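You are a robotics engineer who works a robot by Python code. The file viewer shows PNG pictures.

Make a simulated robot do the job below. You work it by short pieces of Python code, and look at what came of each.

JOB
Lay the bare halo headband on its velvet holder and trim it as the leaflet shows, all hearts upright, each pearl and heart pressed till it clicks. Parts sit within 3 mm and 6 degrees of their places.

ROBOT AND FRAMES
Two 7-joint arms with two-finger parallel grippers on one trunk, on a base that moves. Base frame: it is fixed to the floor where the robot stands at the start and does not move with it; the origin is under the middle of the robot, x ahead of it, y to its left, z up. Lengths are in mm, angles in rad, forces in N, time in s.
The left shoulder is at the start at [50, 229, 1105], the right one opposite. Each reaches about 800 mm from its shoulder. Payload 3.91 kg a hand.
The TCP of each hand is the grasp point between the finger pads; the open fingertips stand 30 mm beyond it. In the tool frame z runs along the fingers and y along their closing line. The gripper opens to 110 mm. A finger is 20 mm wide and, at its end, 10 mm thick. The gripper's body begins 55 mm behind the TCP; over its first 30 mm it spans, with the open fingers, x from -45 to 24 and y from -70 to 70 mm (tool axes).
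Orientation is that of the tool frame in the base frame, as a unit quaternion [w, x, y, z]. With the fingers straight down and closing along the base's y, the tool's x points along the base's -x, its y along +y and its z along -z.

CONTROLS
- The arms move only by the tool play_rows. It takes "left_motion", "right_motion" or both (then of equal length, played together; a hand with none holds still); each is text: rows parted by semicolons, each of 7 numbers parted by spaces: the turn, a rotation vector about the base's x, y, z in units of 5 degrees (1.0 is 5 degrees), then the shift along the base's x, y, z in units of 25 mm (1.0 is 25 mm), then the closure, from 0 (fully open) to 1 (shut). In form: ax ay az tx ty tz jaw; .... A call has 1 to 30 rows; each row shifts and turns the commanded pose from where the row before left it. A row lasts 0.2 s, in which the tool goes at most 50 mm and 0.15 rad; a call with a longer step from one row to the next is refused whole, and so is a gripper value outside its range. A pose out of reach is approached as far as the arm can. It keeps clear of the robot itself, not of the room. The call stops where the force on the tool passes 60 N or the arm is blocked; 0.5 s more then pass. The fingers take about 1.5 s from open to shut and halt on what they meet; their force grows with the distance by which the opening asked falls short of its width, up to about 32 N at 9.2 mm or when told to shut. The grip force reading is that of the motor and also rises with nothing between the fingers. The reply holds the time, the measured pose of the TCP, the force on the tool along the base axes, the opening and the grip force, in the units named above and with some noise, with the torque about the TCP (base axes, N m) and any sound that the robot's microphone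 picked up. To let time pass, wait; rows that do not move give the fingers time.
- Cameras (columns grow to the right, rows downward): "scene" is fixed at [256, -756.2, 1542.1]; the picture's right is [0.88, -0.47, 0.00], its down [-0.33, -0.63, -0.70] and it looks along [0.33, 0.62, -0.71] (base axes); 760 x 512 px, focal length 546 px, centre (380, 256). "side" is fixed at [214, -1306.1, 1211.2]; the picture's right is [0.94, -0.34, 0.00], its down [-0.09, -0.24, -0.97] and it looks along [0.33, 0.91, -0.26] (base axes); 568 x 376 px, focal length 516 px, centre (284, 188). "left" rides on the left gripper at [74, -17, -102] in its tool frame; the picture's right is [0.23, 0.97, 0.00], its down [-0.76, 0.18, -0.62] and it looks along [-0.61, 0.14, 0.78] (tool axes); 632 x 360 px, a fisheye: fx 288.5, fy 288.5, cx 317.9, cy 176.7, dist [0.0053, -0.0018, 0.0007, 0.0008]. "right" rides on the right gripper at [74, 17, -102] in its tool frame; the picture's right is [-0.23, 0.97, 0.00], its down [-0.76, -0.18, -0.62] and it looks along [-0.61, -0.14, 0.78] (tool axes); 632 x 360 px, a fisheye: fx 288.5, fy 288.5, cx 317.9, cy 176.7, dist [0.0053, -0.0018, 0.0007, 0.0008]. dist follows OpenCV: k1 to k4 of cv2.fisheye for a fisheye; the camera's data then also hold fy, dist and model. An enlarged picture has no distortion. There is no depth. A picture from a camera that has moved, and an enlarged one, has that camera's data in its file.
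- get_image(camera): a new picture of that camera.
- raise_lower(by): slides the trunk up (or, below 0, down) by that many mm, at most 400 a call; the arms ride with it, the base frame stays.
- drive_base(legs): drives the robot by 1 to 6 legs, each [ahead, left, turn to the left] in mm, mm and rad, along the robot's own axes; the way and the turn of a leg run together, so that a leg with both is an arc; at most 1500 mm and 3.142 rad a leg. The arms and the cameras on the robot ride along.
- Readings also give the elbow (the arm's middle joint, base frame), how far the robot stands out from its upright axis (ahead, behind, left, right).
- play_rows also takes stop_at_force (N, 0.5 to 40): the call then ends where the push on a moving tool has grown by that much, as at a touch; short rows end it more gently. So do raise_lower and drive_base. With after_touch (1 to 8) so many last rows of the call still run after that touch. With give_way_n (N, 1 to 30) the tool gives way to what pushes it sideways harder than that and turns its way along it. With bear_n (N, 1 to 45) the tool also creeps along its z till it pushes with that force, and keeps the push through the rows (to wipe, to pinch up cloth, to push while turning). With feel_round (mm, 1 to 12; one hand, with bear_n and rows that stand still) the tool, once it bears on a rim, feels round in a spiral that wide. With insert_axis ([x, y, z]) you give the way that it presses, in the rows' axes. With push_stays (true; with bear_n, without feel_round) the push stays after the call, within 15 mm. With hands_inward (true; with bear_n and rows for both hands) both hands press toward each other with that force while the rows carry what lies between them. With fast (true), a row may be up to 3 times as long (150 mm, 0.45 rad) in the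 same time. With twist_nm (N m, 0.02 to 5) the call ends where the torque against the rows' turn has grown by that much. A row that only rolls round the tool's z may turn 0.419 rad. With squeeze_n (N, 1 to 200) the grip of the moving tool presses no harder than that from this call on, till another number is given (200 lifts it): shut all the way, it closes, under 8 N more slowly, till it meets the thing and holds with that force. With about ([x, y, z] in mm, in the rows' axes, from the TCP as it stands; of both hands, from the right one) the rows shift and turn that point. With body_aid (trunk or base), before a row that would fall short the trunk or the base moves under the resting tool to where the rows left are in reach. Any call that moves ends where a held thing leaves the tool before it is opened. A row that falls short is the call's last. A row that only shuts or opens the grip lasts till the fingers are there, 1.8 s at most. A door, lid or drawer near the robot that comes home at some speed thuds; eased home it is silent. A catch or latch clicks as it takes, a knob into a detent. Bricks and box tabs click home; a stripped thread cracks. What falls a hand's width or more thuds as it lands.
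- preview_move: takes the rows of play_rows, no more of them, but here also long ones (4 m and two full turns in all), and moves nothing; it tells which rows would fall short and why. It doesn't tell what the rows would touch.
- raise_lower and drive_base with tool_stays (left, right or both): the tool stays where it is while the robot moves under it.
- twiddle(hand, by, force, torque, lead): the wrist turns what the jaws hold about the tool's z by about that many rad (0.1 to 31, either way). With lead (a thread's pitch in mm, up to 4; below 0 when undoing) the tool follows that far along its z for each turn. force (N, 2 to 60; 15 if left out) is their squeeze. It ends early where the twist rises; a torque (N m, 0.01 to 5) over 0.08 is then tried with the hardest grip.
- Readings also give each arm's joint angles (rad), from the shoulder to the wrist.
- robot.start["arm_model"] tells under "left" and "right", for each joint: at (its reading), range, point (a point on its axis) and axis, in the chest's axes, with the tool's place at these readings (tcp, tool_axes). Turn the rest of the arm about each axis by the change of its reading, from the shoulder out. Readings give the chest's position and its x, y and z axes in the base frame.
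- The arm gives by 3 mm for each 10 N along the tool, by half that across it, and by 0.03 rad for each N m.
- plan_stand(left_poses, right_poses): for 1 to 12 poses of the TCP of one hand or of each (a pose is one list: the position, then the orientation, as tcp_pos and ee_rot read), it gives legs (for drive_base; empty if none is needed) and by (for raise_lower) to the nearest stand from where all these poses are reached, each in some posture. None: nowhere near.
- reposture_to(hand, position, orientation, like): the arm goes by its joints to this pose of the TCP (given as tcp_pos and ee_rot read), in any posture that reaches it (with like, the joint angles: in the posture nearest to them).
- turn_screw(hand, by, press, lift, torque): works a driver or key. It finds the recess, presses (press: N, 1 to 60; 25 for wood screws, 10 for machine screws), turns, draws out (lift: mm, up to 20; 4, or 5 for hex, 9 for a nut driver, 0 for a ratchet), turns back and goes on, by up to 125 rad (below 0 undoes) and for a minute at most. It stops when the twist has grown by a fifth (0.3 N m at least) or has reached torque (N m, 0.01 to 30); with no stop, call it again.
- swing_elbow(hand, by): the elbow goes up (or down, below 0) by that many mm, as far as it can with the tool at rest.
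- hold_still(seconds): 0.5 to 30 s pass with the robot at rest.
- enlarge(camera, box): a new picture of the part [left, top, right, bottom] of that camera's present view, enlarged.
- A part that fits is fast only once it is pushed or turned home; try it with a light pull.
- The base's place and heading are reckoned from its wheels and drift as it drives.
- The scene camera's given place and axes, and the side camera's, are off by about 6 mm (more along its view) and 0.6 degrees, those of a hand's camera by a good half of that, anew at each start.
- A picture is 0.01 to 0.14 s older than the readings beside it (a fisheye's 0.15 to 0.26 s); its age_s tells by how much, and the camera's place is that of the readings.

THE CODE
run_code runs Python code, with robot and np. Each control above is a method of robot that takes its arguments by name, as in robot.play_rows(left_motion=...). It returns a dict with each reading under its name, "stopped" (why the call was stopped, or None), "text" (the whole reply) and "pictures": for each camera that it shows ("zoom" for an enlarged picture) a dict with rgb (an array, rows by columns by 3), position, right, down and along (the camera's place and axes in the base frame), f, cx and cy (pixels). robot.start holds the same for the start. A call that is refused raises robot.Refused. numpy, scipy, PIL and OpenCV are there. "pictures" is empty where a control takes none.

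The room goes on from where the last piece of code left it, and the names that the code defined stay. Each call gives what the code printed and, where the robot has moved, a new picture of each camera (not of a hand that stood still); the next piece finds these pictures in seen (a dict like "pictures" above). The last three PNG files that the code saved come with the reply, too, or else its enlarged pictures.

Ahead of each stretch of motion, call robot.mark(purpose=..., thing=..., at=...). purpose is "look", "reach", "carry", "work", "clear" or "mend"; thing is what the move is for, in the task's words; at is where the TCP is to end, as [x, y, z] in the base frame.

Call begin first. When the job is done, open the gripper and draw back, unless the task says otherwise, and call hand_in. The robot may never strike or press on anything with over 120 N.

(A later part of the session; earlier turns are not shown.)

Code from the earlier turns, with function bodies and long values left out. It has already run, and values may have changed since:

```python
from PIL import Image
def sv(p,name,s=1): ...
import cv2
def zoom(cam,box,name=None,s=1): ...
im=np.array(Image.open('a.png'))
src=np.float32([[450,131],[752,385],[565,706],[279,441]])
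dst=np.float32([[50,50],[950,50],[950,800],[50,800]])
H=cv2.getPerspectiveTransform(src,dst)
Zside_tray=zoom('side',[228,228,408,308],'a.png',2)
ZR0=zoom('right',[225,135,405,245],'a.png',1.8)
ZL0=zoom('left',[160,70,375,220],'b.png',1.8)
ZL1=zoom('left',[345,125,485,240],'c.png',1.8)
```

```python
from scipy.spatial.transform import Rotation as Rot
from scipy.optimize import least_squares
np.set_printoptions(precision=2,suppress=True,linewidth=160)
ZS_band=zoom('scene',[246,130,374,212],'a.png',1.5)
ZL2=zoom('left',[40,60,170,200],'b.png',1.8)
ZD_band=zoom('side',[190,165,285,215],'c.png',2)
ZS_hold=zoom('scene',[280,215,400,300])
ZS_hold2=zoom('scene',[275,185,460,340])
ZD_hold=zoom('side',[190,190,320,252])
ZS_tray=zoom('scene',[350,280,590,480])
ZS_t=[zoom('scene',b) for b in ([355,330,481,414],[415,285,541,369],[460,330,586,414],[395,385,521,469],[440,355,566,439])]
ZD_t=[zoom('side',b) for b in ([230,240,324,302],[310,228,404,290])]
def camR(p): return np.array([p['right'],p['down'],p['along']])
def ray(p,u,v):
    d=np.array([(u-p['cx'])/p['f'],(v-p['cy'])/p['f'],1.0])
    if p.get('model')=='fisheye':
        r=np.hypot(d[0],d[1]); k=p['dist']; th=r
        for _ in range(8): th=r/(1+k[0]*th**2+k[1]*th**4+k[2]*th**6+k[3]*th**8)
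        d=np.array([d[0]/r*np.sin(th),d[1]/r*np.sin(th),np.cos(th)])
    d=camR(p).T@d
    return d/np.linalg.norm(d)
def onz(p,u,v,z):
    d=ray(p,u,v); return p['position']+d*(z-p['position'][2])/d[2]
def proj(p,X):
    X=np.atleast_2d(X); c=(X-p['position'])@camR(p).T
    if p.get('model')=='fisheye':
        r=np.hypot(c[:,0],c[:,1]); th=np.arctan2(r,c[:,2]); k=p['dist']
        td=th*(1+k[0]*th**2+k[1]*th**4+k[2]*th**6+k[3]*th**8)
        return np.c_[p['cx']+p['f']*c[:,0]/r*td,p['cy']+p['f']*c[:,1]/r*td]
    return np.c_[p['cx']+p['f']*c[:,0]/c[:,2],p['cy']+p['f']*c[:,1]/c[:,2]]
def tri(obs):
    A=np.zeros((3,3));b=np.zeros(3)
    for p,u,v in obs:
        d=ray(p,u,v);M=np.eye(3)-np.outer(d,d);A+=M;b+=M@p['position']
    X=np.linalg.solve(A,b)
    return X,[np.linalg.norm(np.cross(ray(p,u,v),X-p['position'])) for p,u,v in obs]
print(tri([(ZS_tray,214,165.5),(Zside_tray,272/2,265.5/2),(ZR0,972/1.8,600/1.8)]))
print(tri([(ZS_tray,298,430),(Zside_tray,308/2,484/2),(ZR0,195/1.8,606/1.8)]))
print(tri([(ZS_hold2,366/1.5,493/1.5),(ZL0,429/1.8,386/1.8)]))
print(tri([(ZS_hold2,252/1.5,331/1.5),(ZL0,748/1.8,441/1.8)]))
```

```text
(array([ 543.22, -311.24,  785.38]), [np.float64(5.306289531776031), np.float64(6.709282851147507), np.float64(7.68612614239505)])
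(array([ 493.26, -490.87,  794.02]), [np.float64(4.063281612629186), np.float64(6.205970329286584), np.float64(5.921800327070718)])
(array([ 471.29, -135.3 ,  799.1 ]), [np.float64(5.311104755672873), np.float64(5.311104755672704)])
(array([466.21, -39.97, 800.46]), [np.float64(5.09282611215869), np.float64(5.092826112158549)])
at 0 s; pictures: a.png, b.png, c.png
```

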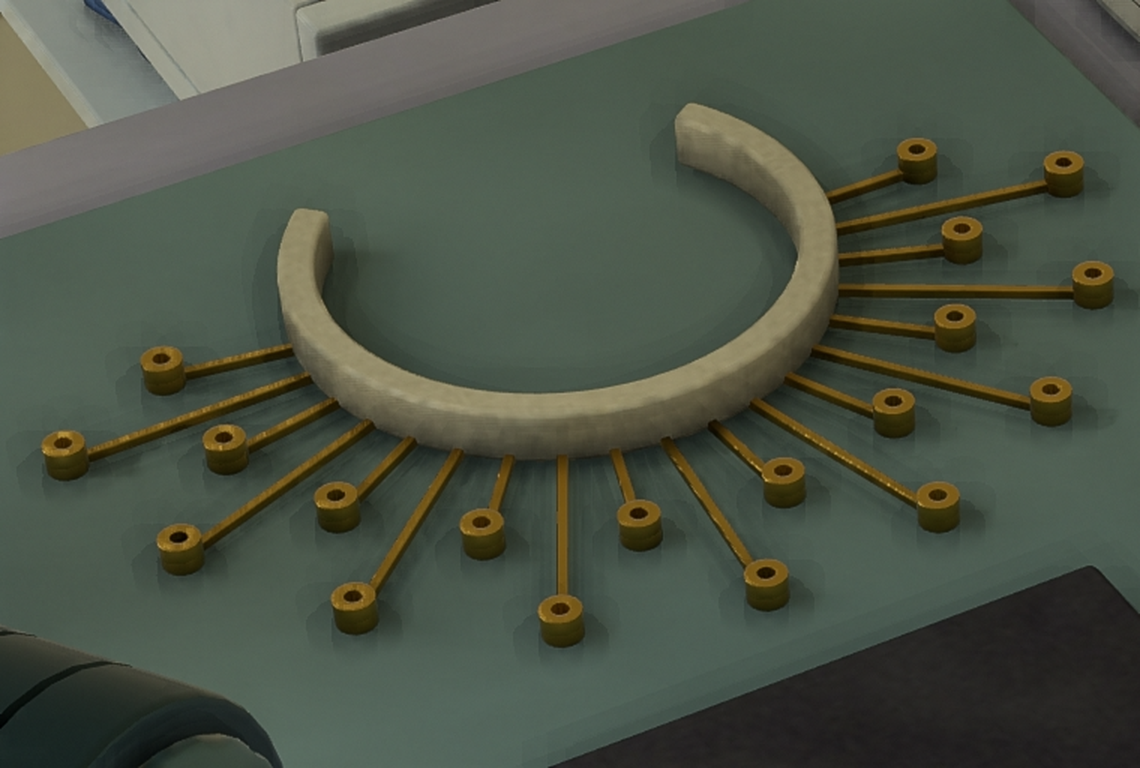

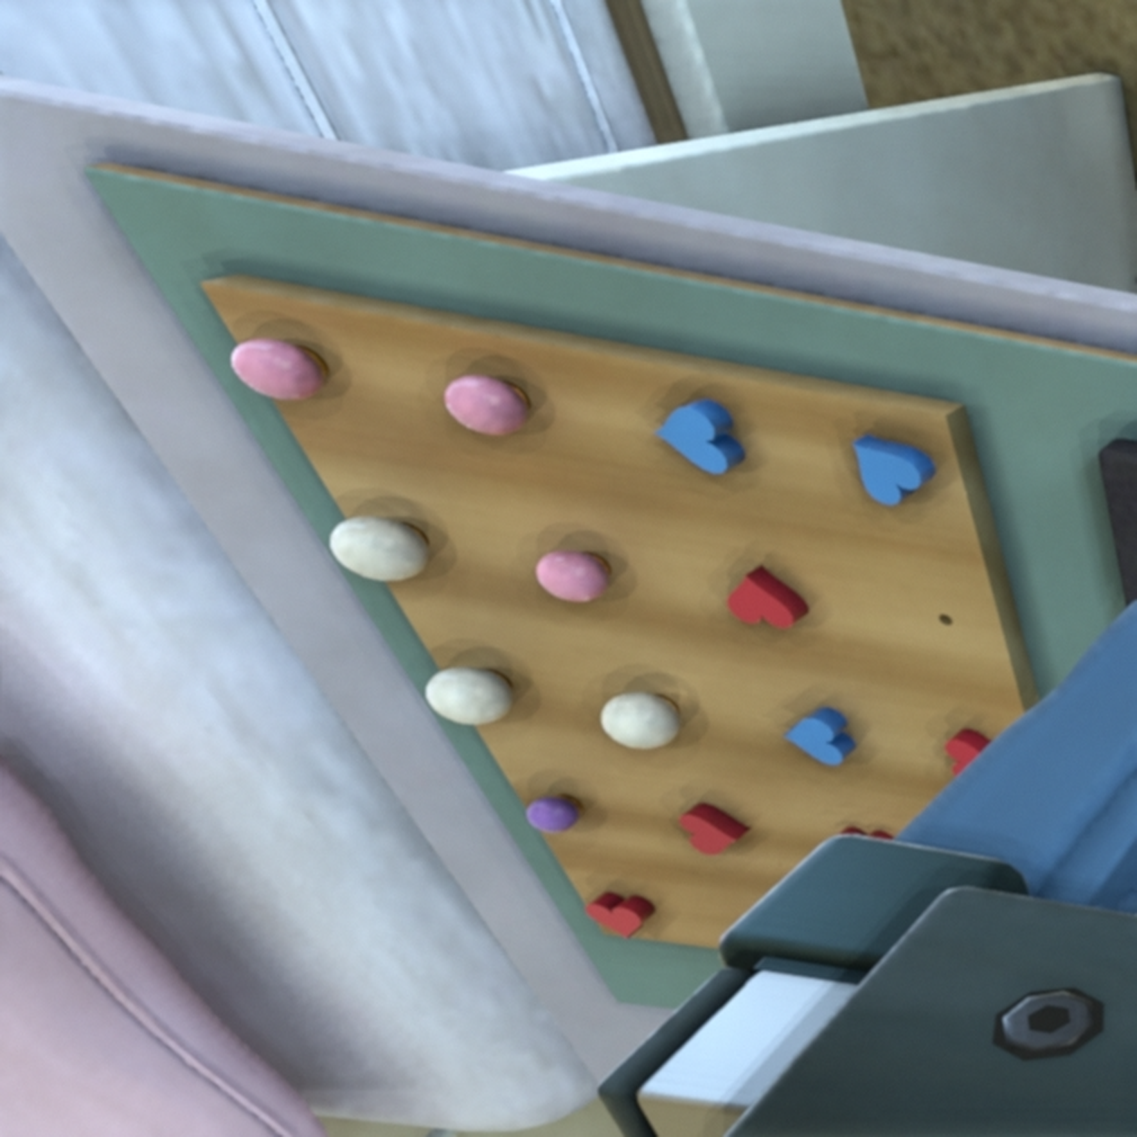

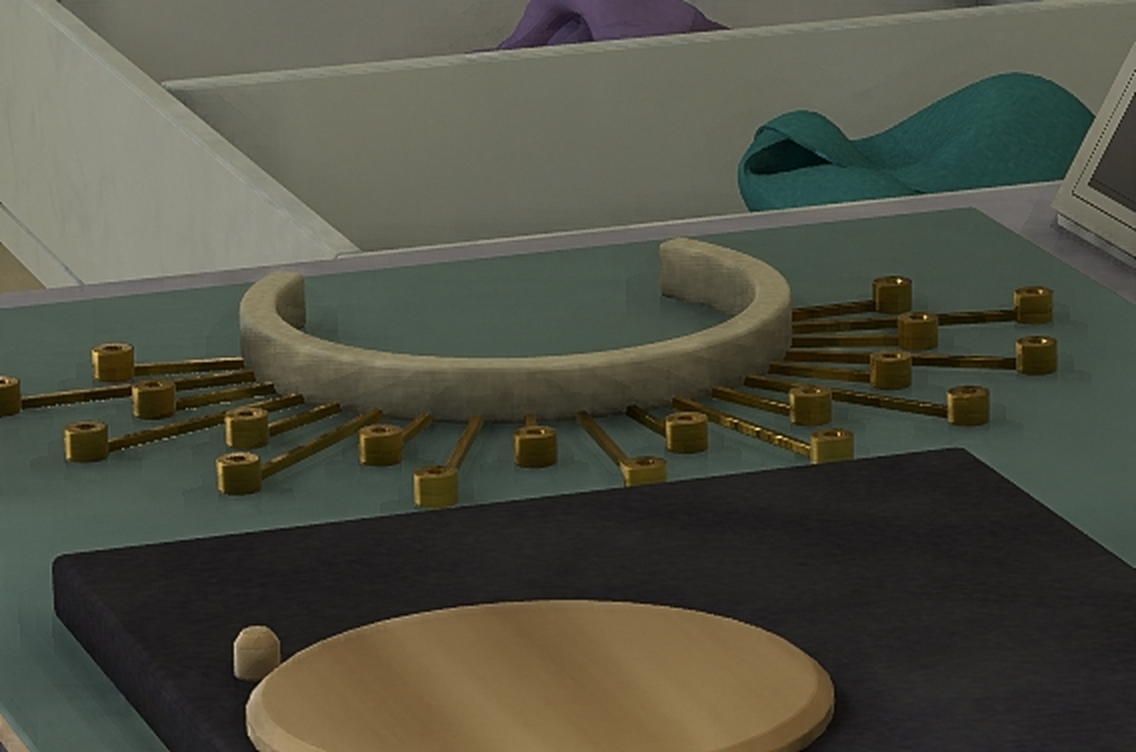

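```python
def dark_blob(p,u,v,rad=7):
    g=p['rgb'].astype(float); g=g[...,0]*0.6+g[...,1]*0.4
    for it in range(3):
        x0,y0=int(round(u-.5)),int(round(v-.5)); R=int(np.ceil(rad))+1
        if x0-R<0 or y0-R<0 or x0+R+1>g.shape[1] or y0+R+1>g.shape[0]: return u,v
        w=g[y0-R:y0+R+1,x0-R:x0+R+1]; yy,xx=np.mgrid[y0-R:y0+R+1,x0-R:x0+R+1]
        m=np.hypot(xx+.5-u,yy+.5-v)<=rad
        hi=np.percentile(w[m],80); lo=np.percentile(w[m],8)
        wt=np.clip((hi-w)/(hi-lo),0,1); wt=np.clip((wt-0.25)/0.5,0,1)*m
        u=(wt*(xx+.5)).sum()/wt.sum(); v=(wt*(yy+.5)).sum()/wt.sum()
    return u,v
OBS=[]  # (name, cam, pic, u, v, sigma_px)
def add(name,cam,p,u,v,s=1,sig=1.0): OBS.append((name,cam,p,u/s,v/s,sig))
sb=[(161,358),(63,442),(224,436),(178,537),(336,493),(353,596),(481,520),(560,608),(639,511),(765,572),(783,469),(938,493),(893,400),(1051,388),(955,315),(1093,272),(961,228),(1063,162),(916,149)]
for i,(u,v) in enumerate(sb): add('s%d'%i,'scene',ZS_band,u+.5,v+.5,1.5,0.7)
for i,(u,v) in {0:(888,419),1:(886,286),5:(441,359),7:(264,476),9:(155,615),11:(120,751),6:(421,493),8:(310,588),10:(250,692),12:(245,791)}.items(): add('s%d'%i,'left',ZL1,u+.5,v+.5,1.8,0.7)
for i,(u,v) in {0:(113,348),2:(153,385),3:(86,427),4:(246,414),5:(238,458),6:(380,430),7:(435,471),8:(535,431),9:(644,462),10:(686,418),11:(832,435),12:(810,391),13:(968,391),14:(890,356),15:(1036,341),16:(917,317),17:(1033,291),18:(892,281)}.items(): add('s%d'%i,'side',ZD_band,u+.5,v+.5,2,0.7)
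# tray grid: (i along x 0..4, j along y 0..3 from near -y side)
pe_s={'p00':(298,430),'p10':(384,377),'p20':(465,328),'p30':(541,285.5),'p01':(239.5,345),'p11':(322.5,298),'p21':(402,252),'p41':(549,171.5),'p43':(431.5,49.5)}
pe_d={'p00':(308.5,483.5),'p10':(497,441),'p20':(676.5,408),'p30':(848,385),'p01':(234,402.5),'p11':(414,370),'p21':(587,334),'p41':(910,282),'p43':(732,169)}
pe_r={'p00':(195,606),'p10':(289,775),'p01':(431,554),'p11':(509,724)}
pe_l={'p00':(277,369),'p10':(379,549),'p20':(469,696),'p30':(552,815),'p01':(486,405),'p11':(572,576),'p21':(640,720)}
for k,(u,v) in pe_s.items(): add(k,'scene',ZS_tray,u+.5,v+.5,1,0.7)
for k,(u,v) in pe_d.items(): add(k,'side',Zside_tray,u+.5,v+.5,2,0.7)
for k,(u,v) in pe_r.items(): add(k,'right',ZR0,u+.5,v+.5,1.8,0.8)
for k,(u,v) in pe_l.items(): add(k,'left',ZL2,u+.5,v+.5,1.8,1.5)
add('h13','scene',ZS_tray,214.5,166,1,.7);add('h13','side',Zside_tray,272.5,266,2,.7);add('h13','right',ZR0,972.5,600.5,1.8,.7);add('h13','left',ZL2,945.5,619.5,1.8,1)
def corr(p,c):
    q=dict(p); R=camR(p); q['position']=p['position']+R.T@c[3:6]
    R2=Rot.from_rotvec(c[:3]).as_matrix().T@R
    q['right'],q['down'],q['along']=R2; return q
CAMS=['scene','side','left','right']
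PRI={'scene':np.r_[[0.007]*3,4,4,8],'side':np.r_[[0.007]*3,4,4,8],'left':np.r_[[0.004]*3,2.5,2.5,3.5],'right':np.r_[[0.004]*3,2.5,2.5,3.5]}
def BA(OBS,level=[]):
    names=sorted({o[0] for o in OBS}); idx={n:i for i,n in enumerate(names)}
    X0=np.array([tri([(o[2],o[3],o[4]) for o in OBS if o[0]==n])[0] for n in names])
    def res(x):
        C={c:x[6*i:6*i+6] for i,c in enumerate(CAMS)}; X=x[24:].reshape(-1,3); r=[]; cache={}
        for n,c,p,u,v,s in OBS:
            if id(p) not in cache: cache[id(p)]=corr(p,C[c])
            r+=list((proj(cache[id(p)],X[idx[n]])[0]-(u,v))/s)
        for c in CAMS: r+=list(C[c]/PRI[c])
        for g in level:
            zz=X[[idx[n] for n in g],2]; r+=list((zz-zz.mean())/0.15)
        return np.array(r)
    s=least_squares(res,np.r_[np.zeros(24),X0.ravel()],x_scale=np.r_[np.tile([.001]*3+[1]*3,4),np.ones(X0.size)])
    C={c:s.x[6*i:6*i+6] for i,c in enumerate(CAMS)}; X=dict(zip(names,s.x[24:].reshape(-1,3)))
    return C,X,s
C,X,s=BA(OBS,level=[['s%d'%i for i in range(19)],['p00','p01','p11','p41'],['p10','p20','p21'],['p30','p43']])
for c in CAMS: print(c,np.degrees(C[c][:3]),C[c][3:])
for n in X: print(n,X[n])
r=s.fun[:2*len(OBS)].reshape(-1,2); print('rms',r.std()); print([(o[0],o[1],rr) for o,rr in zip(OBS,r) if np.abs(rr).max()>1.5])
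```

```text
scene [-0.37  0.02  0.02] [ 1.94  1.8  -4.96]
side [-0.37 -0.16  0.18] [-2.95  3.06  0.63]
left [-0.18  0.09 -0.23] [-1.22  1.31  3.29]
right [-0.01  0.07  0.07] [ 1.29 -0.24 -4.9 ]
h13 [ 542.53 -311.7   777.68]
p00 [ 491.78 -494.51  788.  ]
p01 [ 488.91 -434.59  788.01]
p10 [ 551.8  -491.5   789.93]
p11 [ 548.68 -431.52  788.  ]
p20 [ 611.59 -488.53  789.89]
p21 [ 608.59 -428.75  789.9 ]
p30 [ 671.36 -485.81  786.39]
p41 [ 728.05 -423.4   788.  ]
p43 [ 722.25 -303.45  786.38]
s0 [499.86 273.26 772.94]
s1 [465.68 251.32 772.93]
s10 [623.72 154.73 772.93]
s11 [654.17 127.46 772.9 ]
s12 [660.81 167.56 772.93]
s13 [699.06 152.9  772.94]
s14 [690.85 192.8  772.93]
s15 [731.66 192.71 772.94]
s16 [709.46 227.07 772.94]
s17 [747.62 241.54 772.94]
s18 [714.82 265.91 772.94]
s2 [502.86 234.25 772.92]
s3 [478.68 200.94 772.93]
s4 [519.76 198.88 772.92]
s5 [508.95 158.89 772.95]
s6 [548.11 171.48 772.95]
s7 [552.29 130.64 772.94]
s8 [584.56 156.3  772.95]
s9 [602.77 119.65 772.95]
rms 0.22185334056868528
[]
at 0 s; pictures: none, as the robot has not moved
```

```python
def cp(p,c): return corr(p,C[c])
def ortho(p,z,xr,yr,res=0.2):
    # image with up = +x, left = +y
    xs=np.arange(xr[1],xr[0],-res)-res/2; ys=np.arange(yr[1],yr[0],-res)-res/2
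    XX,YY=np.meshgrid(xs,ys,indexing='ij')
    uv=proj(p,np.c_[XX.ravel(),YY.ravel(),np.full(XX.size,z)])-0.5
    return cv2.remap(p['rgb'].astype(np.uint8),uv[:,0].reshape(XX.shape).astype(np.float32),uv[:,1].reshape(XX.shape).astype(np.float32),cv2.INTER_CUBIC)
S_,D_,L_,R_=[lambda p,c=c:cp(p,c) for c in CAMS]
# holder corners (top), pegs
ZD_h1=zoom('side',[185,165,325,255])
print('c near-right',tri([(S_(ZS_hold2),456/1.5,736/1.5),(D_(ZD_h1),340/2,648/2),(L_(ZL0),62/1.8,252/1.8)]))
print('c far-right',tri([(S_(ZS_hold2),987/1.5,483/1.5),(D_(ZD_h1),1074/2,531/2)]))
print('c far-left',tri([(S_(ZS_hold2),577/1.5,31/1.5),(D_(ZD_h1),695/2,262/2),(L_(ZL0),934/1.8,920/1.8)]))
print('c near-left',tri([(D_(ZD_h1),78/2,337/2),(L_(ZL0),1090/1.8,430/1.8)]))
print('bottom near-right',tri([(S_(ZS_hold2),457/1.5,754/1.5),(D_(ZD_h1),342/2,688/2),(L_(ZL0),80/1.8,234/1.8)]))
print('peg R top',tri([(S_(ZS_hold2),366/1.5,491/1.5),(D_(ZD_h1),300.5/2,477/2),(L_(ZL0),426/1.8,391/1.8)]))
print('peg L top',tri([(S_(ZS_hold2),252/1.5,329/1.5),(D_(ZD_h1),214/2,384/2),(L_(ZL0),749/1.8,446/1.8)]))
print('band end top',tri([(S_(ZS_band),676/1.5,119/1.5),(D_(ZD_band),660/2,245/2)]),tri([(S_(ZS_band),679/1.5,162/1.5),(D_(ZD_band),662/2,294/2)]))
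print('mat corner',tri([(D_(Zside_tray),225/2,667/2),(L_(ZL2),88/1.8,169/1.8)]))
sv(ZS_hold,'a.png',1.5); sv(ZD_hold,'b.png',2)
```

```text
c near-right (array([ 461.25, -244.43,  780.71]), [np.float64(0.12031795656986034), np.float64(0.6255515431182443), np.float64(0.7422355992229405)])
c far-right (array([ 685.8 , -234.02,  782.23]), [np.float64(0.1250578290943577), np.float64(0.1250578290943607)])
c far-left (array([671.42,  74.92, 781.33]), [np.float64(0.36878603103772234), np.float64(0.7782927654884133), np.float64(1.008884731503529)])
c near-left (array([445.39,  63.36, 781.92]), [np.float64(0.33993125163107246), np.float64(0.33993125163125143)])
bottom near-right (array([ 460.91, -244.28,  768.97]), [np.float64(0.6195299890333702), np.float64(0.4089922975301264), np.float64(0.35669602553920016)])
peg R top (array([ 475.35, -137.75,  793.23]), [np.float64(0.43561238554133735), np.float64(0.4364136547256323), np.float64(0.7189112584187093)])
peg L top (array([470.36, -40.39, 793.33]), [np.float64(0.5064659752855138), np.float64(0.5682341881990306), np.float64(0.6857170793260146)])
band end top (array([658.51, 300.1 , 780.23]), [np.float64(0.02240097503220085), np.float64(0.022400975032082902)]) (array([658.65, 300.55, 765.96]), [np.float64(0.23940995458170575), np.float64(0.23940995458158196)])
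mat corner (array([ 449.92, -545.32,  764.14]), [np.float64(0.1374364744871678), np.float64(0.137436474487188)])
at 0 s; pictures: a.png, b.png
```

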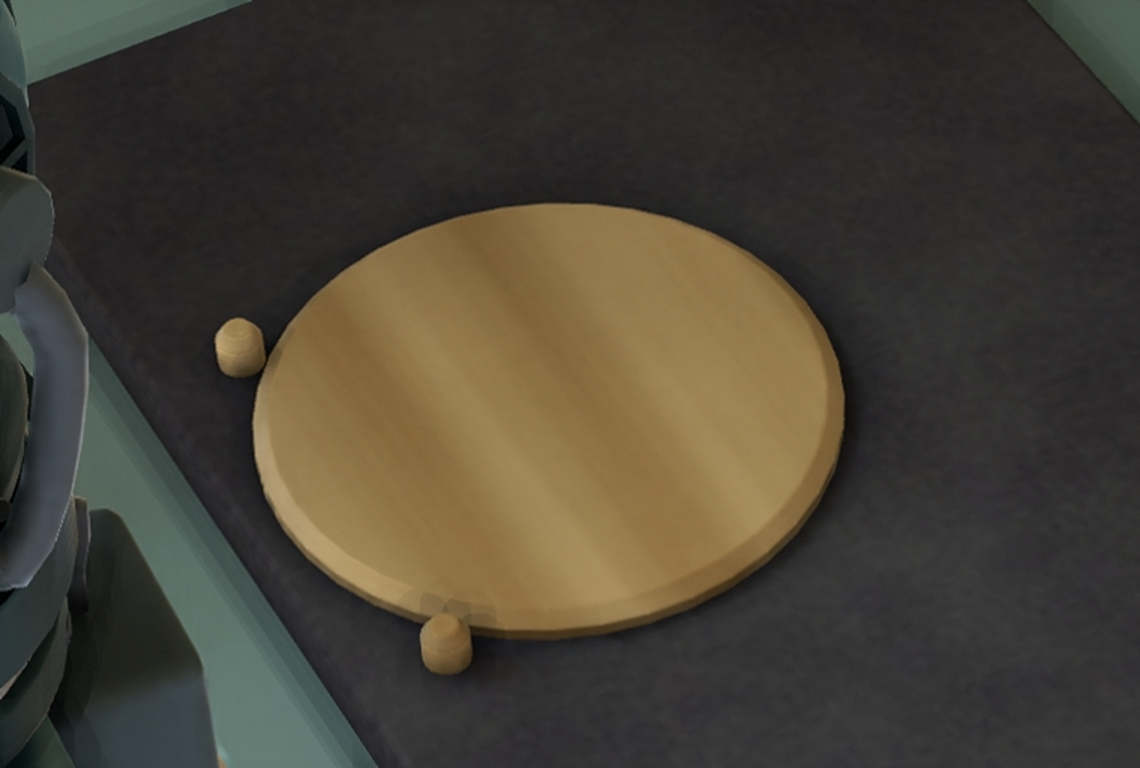

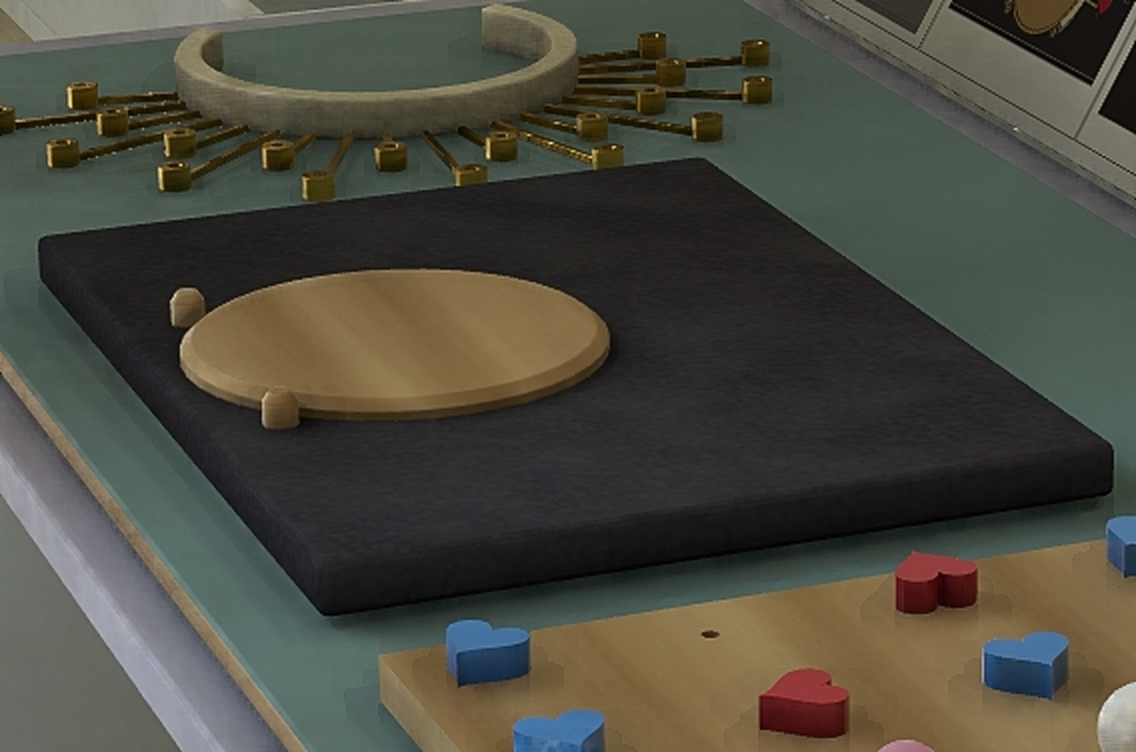

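```python
SK=np.array([X['s%d'%i] for i in range(19)])
# band frame from symmetry
mid=(SK+SK[::-1])/2; dirs=SK[18:9:-1]-SK[:9]
ey=dirs.sum(0); ey[2]=0; ey/=np.linalg.norm(ey); ex=np.array([ey[1],-ey[0],0])
print('apex dir',ex,np.degrees(np.arctan2(ex[1],ex[0])))
o=mid.mean(0); loc=np.c_[(SK-o)@ex,(SK-o)@ey]; print(np.c_[loc,loc[::-1]][:10])
def ortho_f(p,z,o,yaw,xr,yr,res=0.2):
    xs=np.arange(xr[1],xr[0],-res)-res/2; ys=np.arange(yr[1],yr[0],-res)-res/2
    XX,YY=np.meshgrid(xs,ys,indexing='ij'); c,s=np.cos(yaw),np.sin(yaw)
    uv=proj(p,np.c_[o[0]+c*XX.ravel()-s*YY.ravel(),o[1]+s*XX.ravel()+c*YY.ravel(),np.full(XX.size,z)])-0.5
    return cv2.remap(p['rgb'].astype(np.uint8),uv[:,0].reshape(XX.shape).astype(np.float32),uv[:,1].reshape(XX.shape).astype(np.float32),cv2.INTER_CUBIC)
def grid(im,xr,yr,res,step=10):
    im=im.copy()
    for x in np.arange(np.ceil(xr[0]/step)*step,xr[1],step):
        for y in np.arange(np.ceil(yr[0]/step)*step,yr[1],step):
            cv2.drawMarker(im,(int((yr[1]-y)/res),int((xr[1]-x)/res)),(255,255,0) if (x==0 or y==0) else (255,0,0),cv2.MARKER_CROSS,5,1)
    return im
yawB=np.arctan2(ex[1],ex[0])
Image.fromarray(grid(ortho_f(S_(ZS_band),780,o,yawB,(-130,30),(-90,90),0.16),(-130,30),(-90,90),0.16)).save('a.png')
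pR=np.array([475.35,-137.75]);pL=np.array([470.36,-40.39]); yawH=np.arctan2(-(pL-pR)[0],(pL-pR)[1]); oH=(pL+pR)/2
print(np.degrees(yawH),oH)
Image.fromarray(grid(ortho_f(S_(ZS_hold),785,oH,yawH,(-30,130),(-90,90),0.16),(-30,130),(-90,90),0.16)).save('b.png')
Image.fromarray(grid(ortho_f(L_(ZL0),785,oH,yawH,(-30,130),(-90,90),0.16),(-30,130),(-90,90),0.16)).save('c.png')
```

```text
apex dir [-0.03 -1.    0.  ] -91.94141270728635
[[ -79.21 -107.92  -79.15  107.16]
 [ -56.13 -141.34  -55.91  140.77]
 [ -40.33 -103.61  -40.15  103.13]
 [  -6.22 -126.64   -6.57  126.48]
 [  -5.55  -85.51   -5.27   85.68]
 [  34.78  -94.96   34.33   95.24]
 [  20.88  -56.25   20.97   56.52]
 [  61.55  -50.69   61.28   51.24]
 [  34.81  -19.31   35.05   19.89]
 [  70.83    0.13   70.83    0.13]]
2.9340179427083832 [472.86 -89.07]
at 0 s; pictures: a.png, b.png, c.png
```

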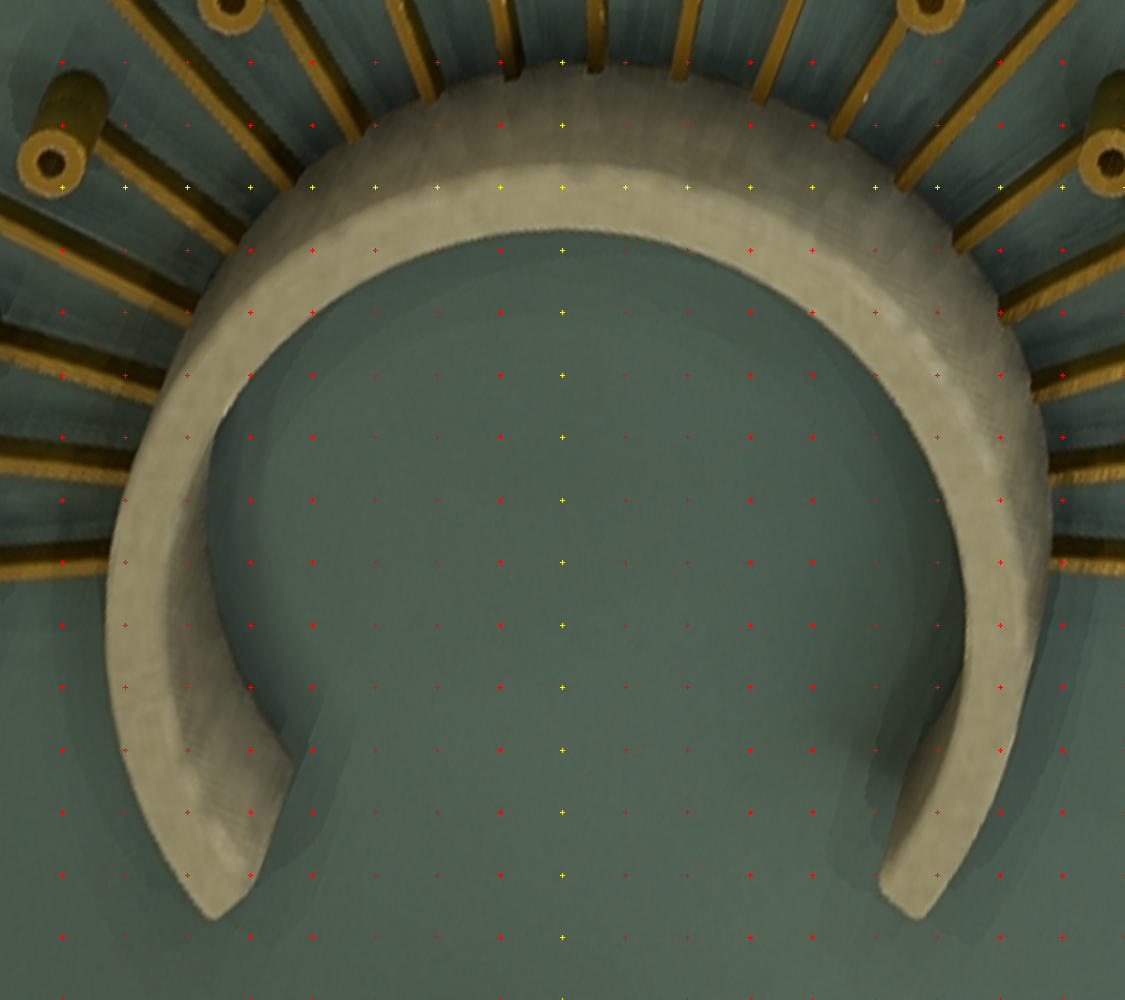

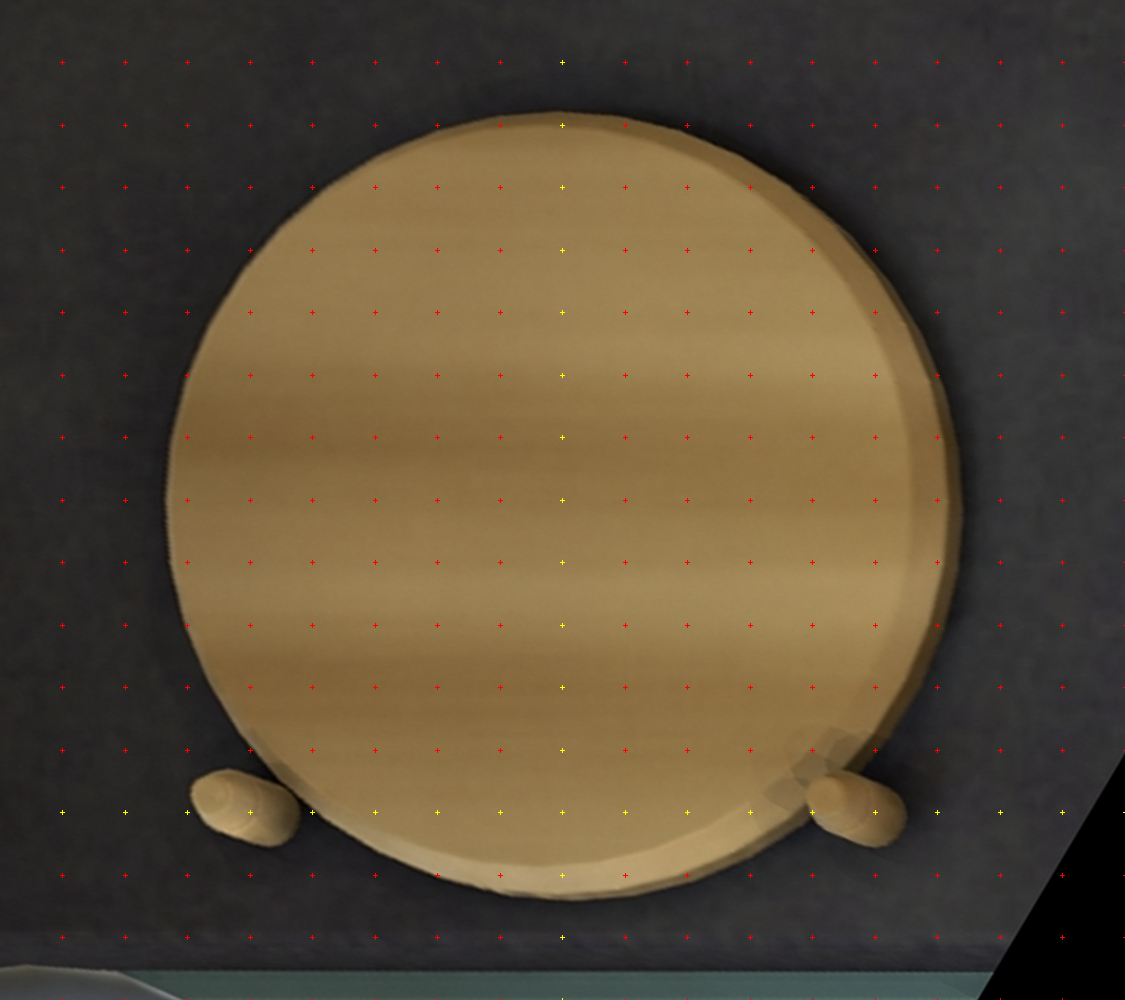

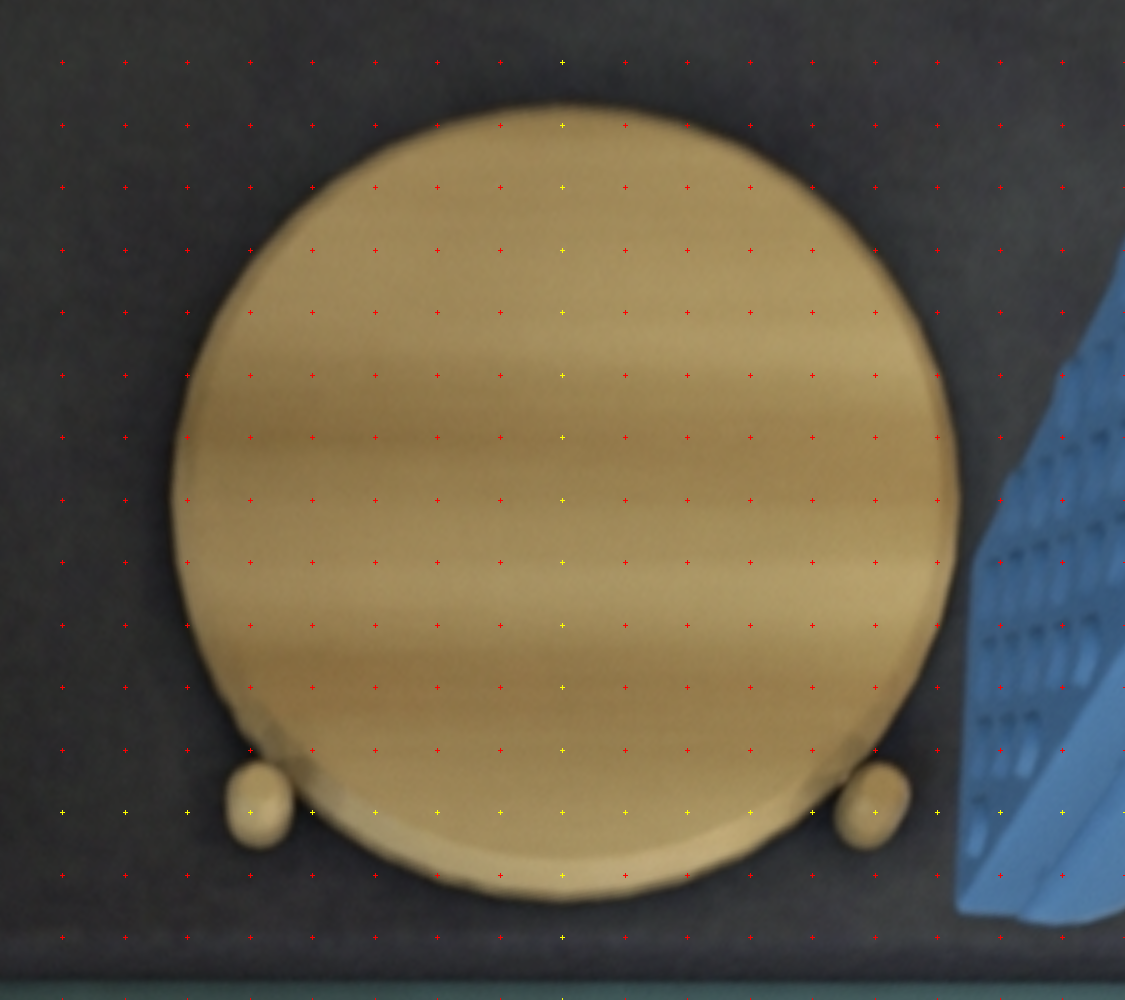

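```python
ZRf=[zoom('right',b) for b in ([180,125,270,215],[400,85,490,175])]
ZLf=[zoom('left',b) for b in ([165,75,255,165],[390,125,480,215])]
def hstack(ps,name,s=1):
    im=np.hstack([p['rgb'] if isinstance(p,dict) else p for p in ps]).astype(np.uint8); sv({'rgb':im},name,s)
hstack(ZRf,'a.png'); hstack(ZLf,'b.png')
def q2R(q): return Rot.from_quat([q[1],q[2],q[3],q[0]]).as_matrix()
st=robot.start
for h in ('left','right'):
    R=q2R(st[h+'_ee_rot']); p=st['pictures'][h]
    print(h,st[h+'_tcp_pos'],st[h+'_ee_rot'],R.T@(p['position']-st[h+'_tcp_pos'])); print(np.round(camR(p)@R,4).tolist())
r=robot.get_image(camera='right'); print(r['text']); print({k:v for k,v in r.items() if k not in('pictures','text')}); print(r['pictures']['right']['position'])
```

```text
left [350.9, -32.1, 1070.7] [0.001, 0.0, 1.0, -0.001] [  72.9   -17.6  -102.31]
[[0.2274, 0.9738, -0.0014], [-0.7616, 0.1771, -0.6232], [-0.6066, 0.1429, 0.782]]
right [316.6, -357.3, 990.6] [0.0, 0.0, 1.0, 0.0] [  75.2   16.5 -100.3]
[[-0.2277, 0.9738, 0.0004], [-0.7618, -0.1778, -0.6229], [-0.6065, -0.1421, 0.7823]]
taken
{'stopped': None, 'taken': ''}
[ 241.4 -340.8 1090.9]
at 0 s; pictures: a.png, b.png
```

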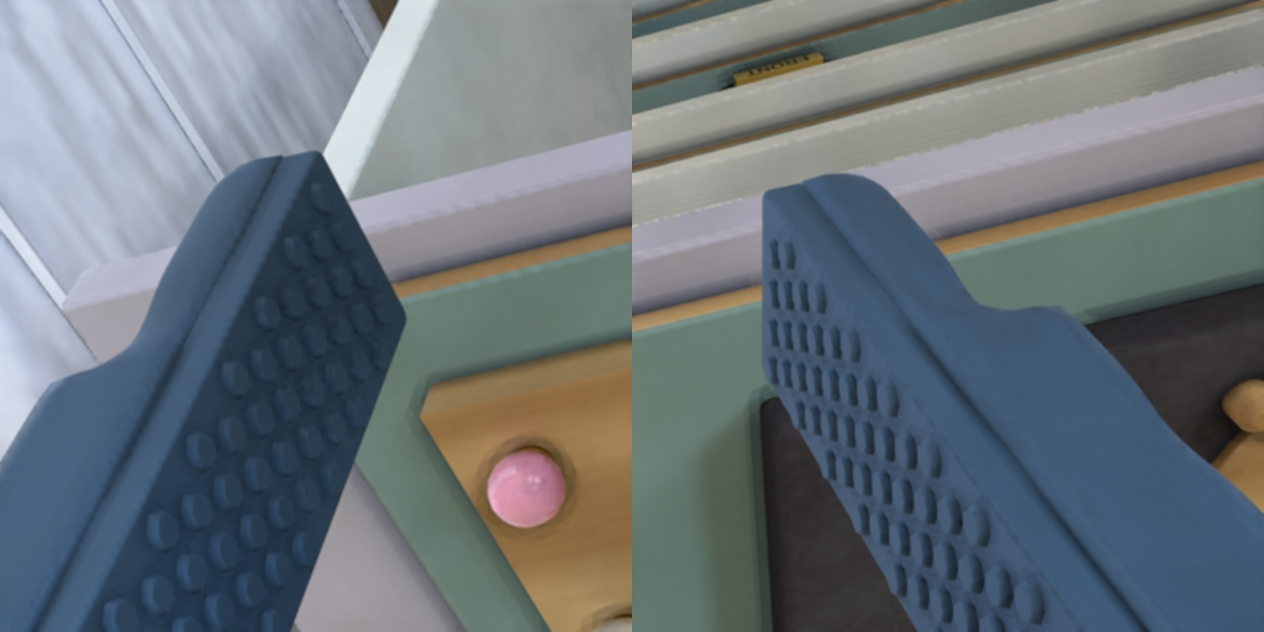

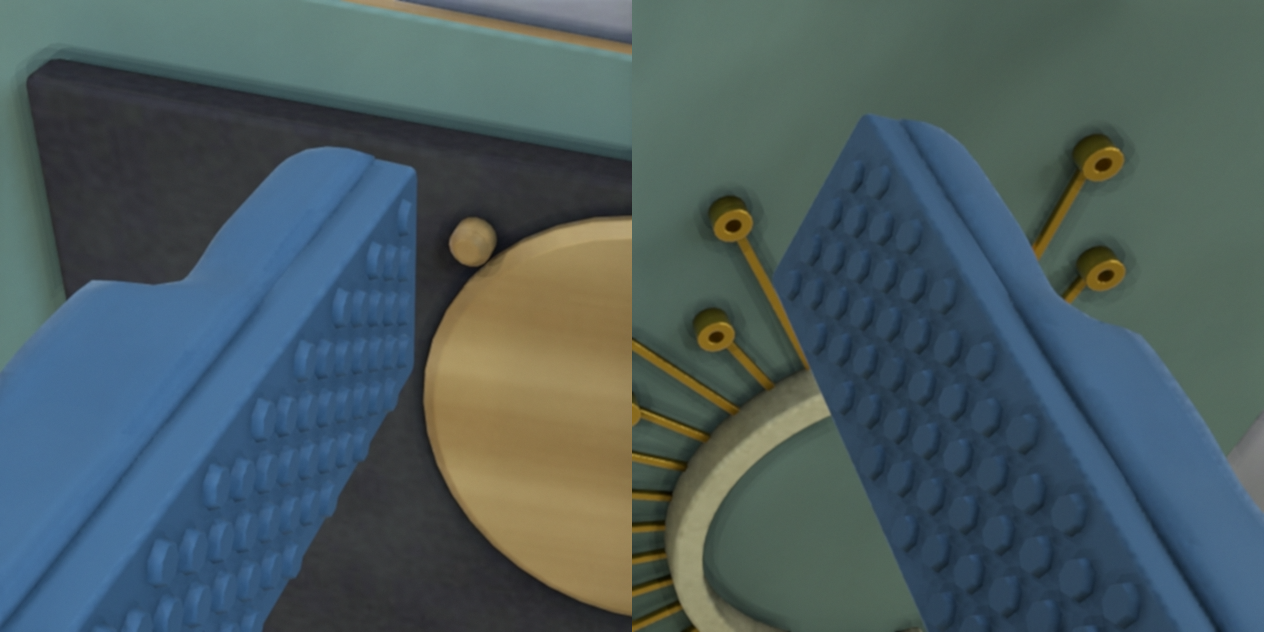

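```python
def toolcam(p,h):
    sg=1 if h=='left' else -1
    q=dict(p); q['position']=np.array([74.,-17.*sg,-102.])
    M=np.array([[0.2276*sg,0.9738,0],[-0.7617,0.1780*sg,-0.6230],[-0.6066,0.1418*sg,0.7822]])
    U,_,Vt=np.linalg.svd(M); M=U@Vt
    q['right'],q['down'],q['along']=M; return q
FING={'right':[(ZRf[0],319,151,-1,1),(ZRf[0],407,318,-1,-1),(ZRf[1],763-632,192,1,1),(ZRf[1],763-632,371,1,-1)],
      'left':[(ZLf[0],417,169,-1,1),(ZLf[0],415,365,-1,-1),(ZLf[1],865-632,114,1,1),(ZLf[1],773-632,278,1,-1)]}
for h in FING:
    for p,u,v,sy,sx in FING[h]:
        print(h,sy,sx,onz(toolcam(p,h),u,v,30), onz(corr(toolcam(p,h),C[h]),u,v,30))
# hearts: height
print('heart tip top',tri([(S_(ZS_tray),131.5,210.5),(R_(ZR0),900/1.8,410/1.8)]))
yawT=np.radians(2.83); oT=X['p00'][:2]
Image.fromarray(ortho_f(S_(ZS_tray),786,oT,yawT,(-25,265),(-25,205),0.27)).save('a.png')
```

```text
right -1 1 [  6.46 -53.23  30.  ] [  7.41 -52.93  30.  ]
right -1 -1 [-12.24 -53.17  30.  ] [-11.8  -52.88  30.  ]
right 1 1 [ 6.66 55.09 30.  ] [ 7.49 58.4  30.  ]
right 1 -1 [-12.32  55.13  30.  ] [-12.04  58.43  30.  ]
left -1 1 [ 13.76 -52.06  30.  ] [ 10.61 -51.98  30.  ]
left -1 -1 [ -4.88 -52.01  30.  ] [ -7.85 -51.87  30.  ]
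left 1 1 [13.08 58.57 30.  ] [10.43 57.33 30.  ]
left 1 -1 [-5.82 58.39 30.  ] [-8.28 57.26 30.  ]
heart tip top (array([ 475.28, -322.02,  785.61]), [np.float64(1.1899440941877646), np.float64(1.1899440941878536)])
at 0 s; pictures: a.png
```

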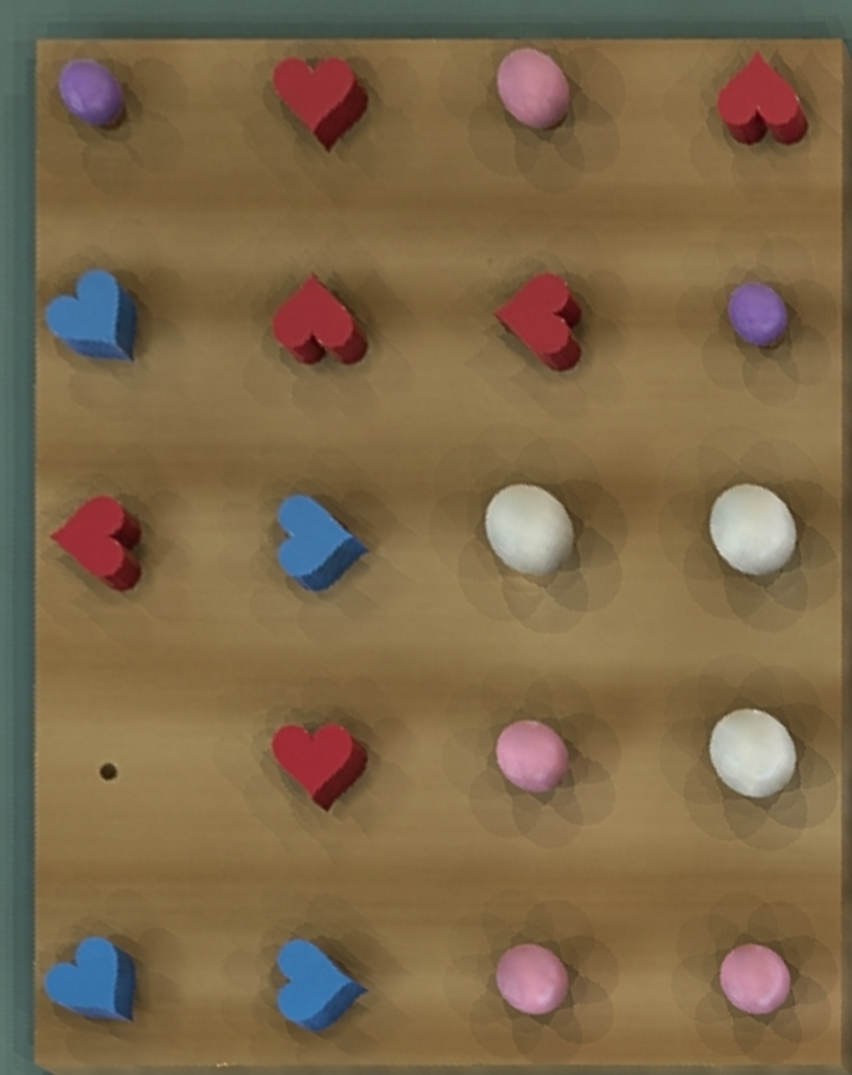

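```python
def yawR(deg): return Rot.from_euler('z',deg,degrees=True).as_matrix()@np.diag([-1.,1,-1])
def R2q(R):
    q=Rot.from_matrix(R).as_quat(); return [q[3],q[0],q[1],q[2]]
def pose(x,y,z,yaw): return [float(x),float(y),float(z)]+[float(a) for a in R2q(yawR(yaw))]
lp=[pose(604,192,803,-2),pose(604,192,860,-2),pose(591,-83,820,93)]
rp=[pose(731,-483,808,0),pose(731,-483,850,90),pose(722,-303,808,0),pose(492,-494,808,0),pose(483,-315,808,45),pose(523,55,820,0),pose(663,-80,820,0),pose(530,-228,820,0),pose(620,15,820,0)]
r=robot.plan_stand(left_poses=lp,right_poses=rp); print(r['text'])
P=robot.start['pictures']
print('knee',tri([(S_(P['scene']),207,468),(D_(P['side']),98,330)]))
zoom('side',[0,200,300,376],'a.png',2); zoom('scene',[0,260,400,512],'b.png',1.5)
zoom('right',[210,0,560,170],'c.png',1.6)
```

```text
legs: [[225.0, -75.0, 0.0]]
by: 0.0
knee (array([ 176.73, -295.76,  650.99]), [np.float64(1.9670115189835382), np.float64(1.9670115189835795)])
at 0 s; pictures: scene, side, a.png, b.png, c.png
```

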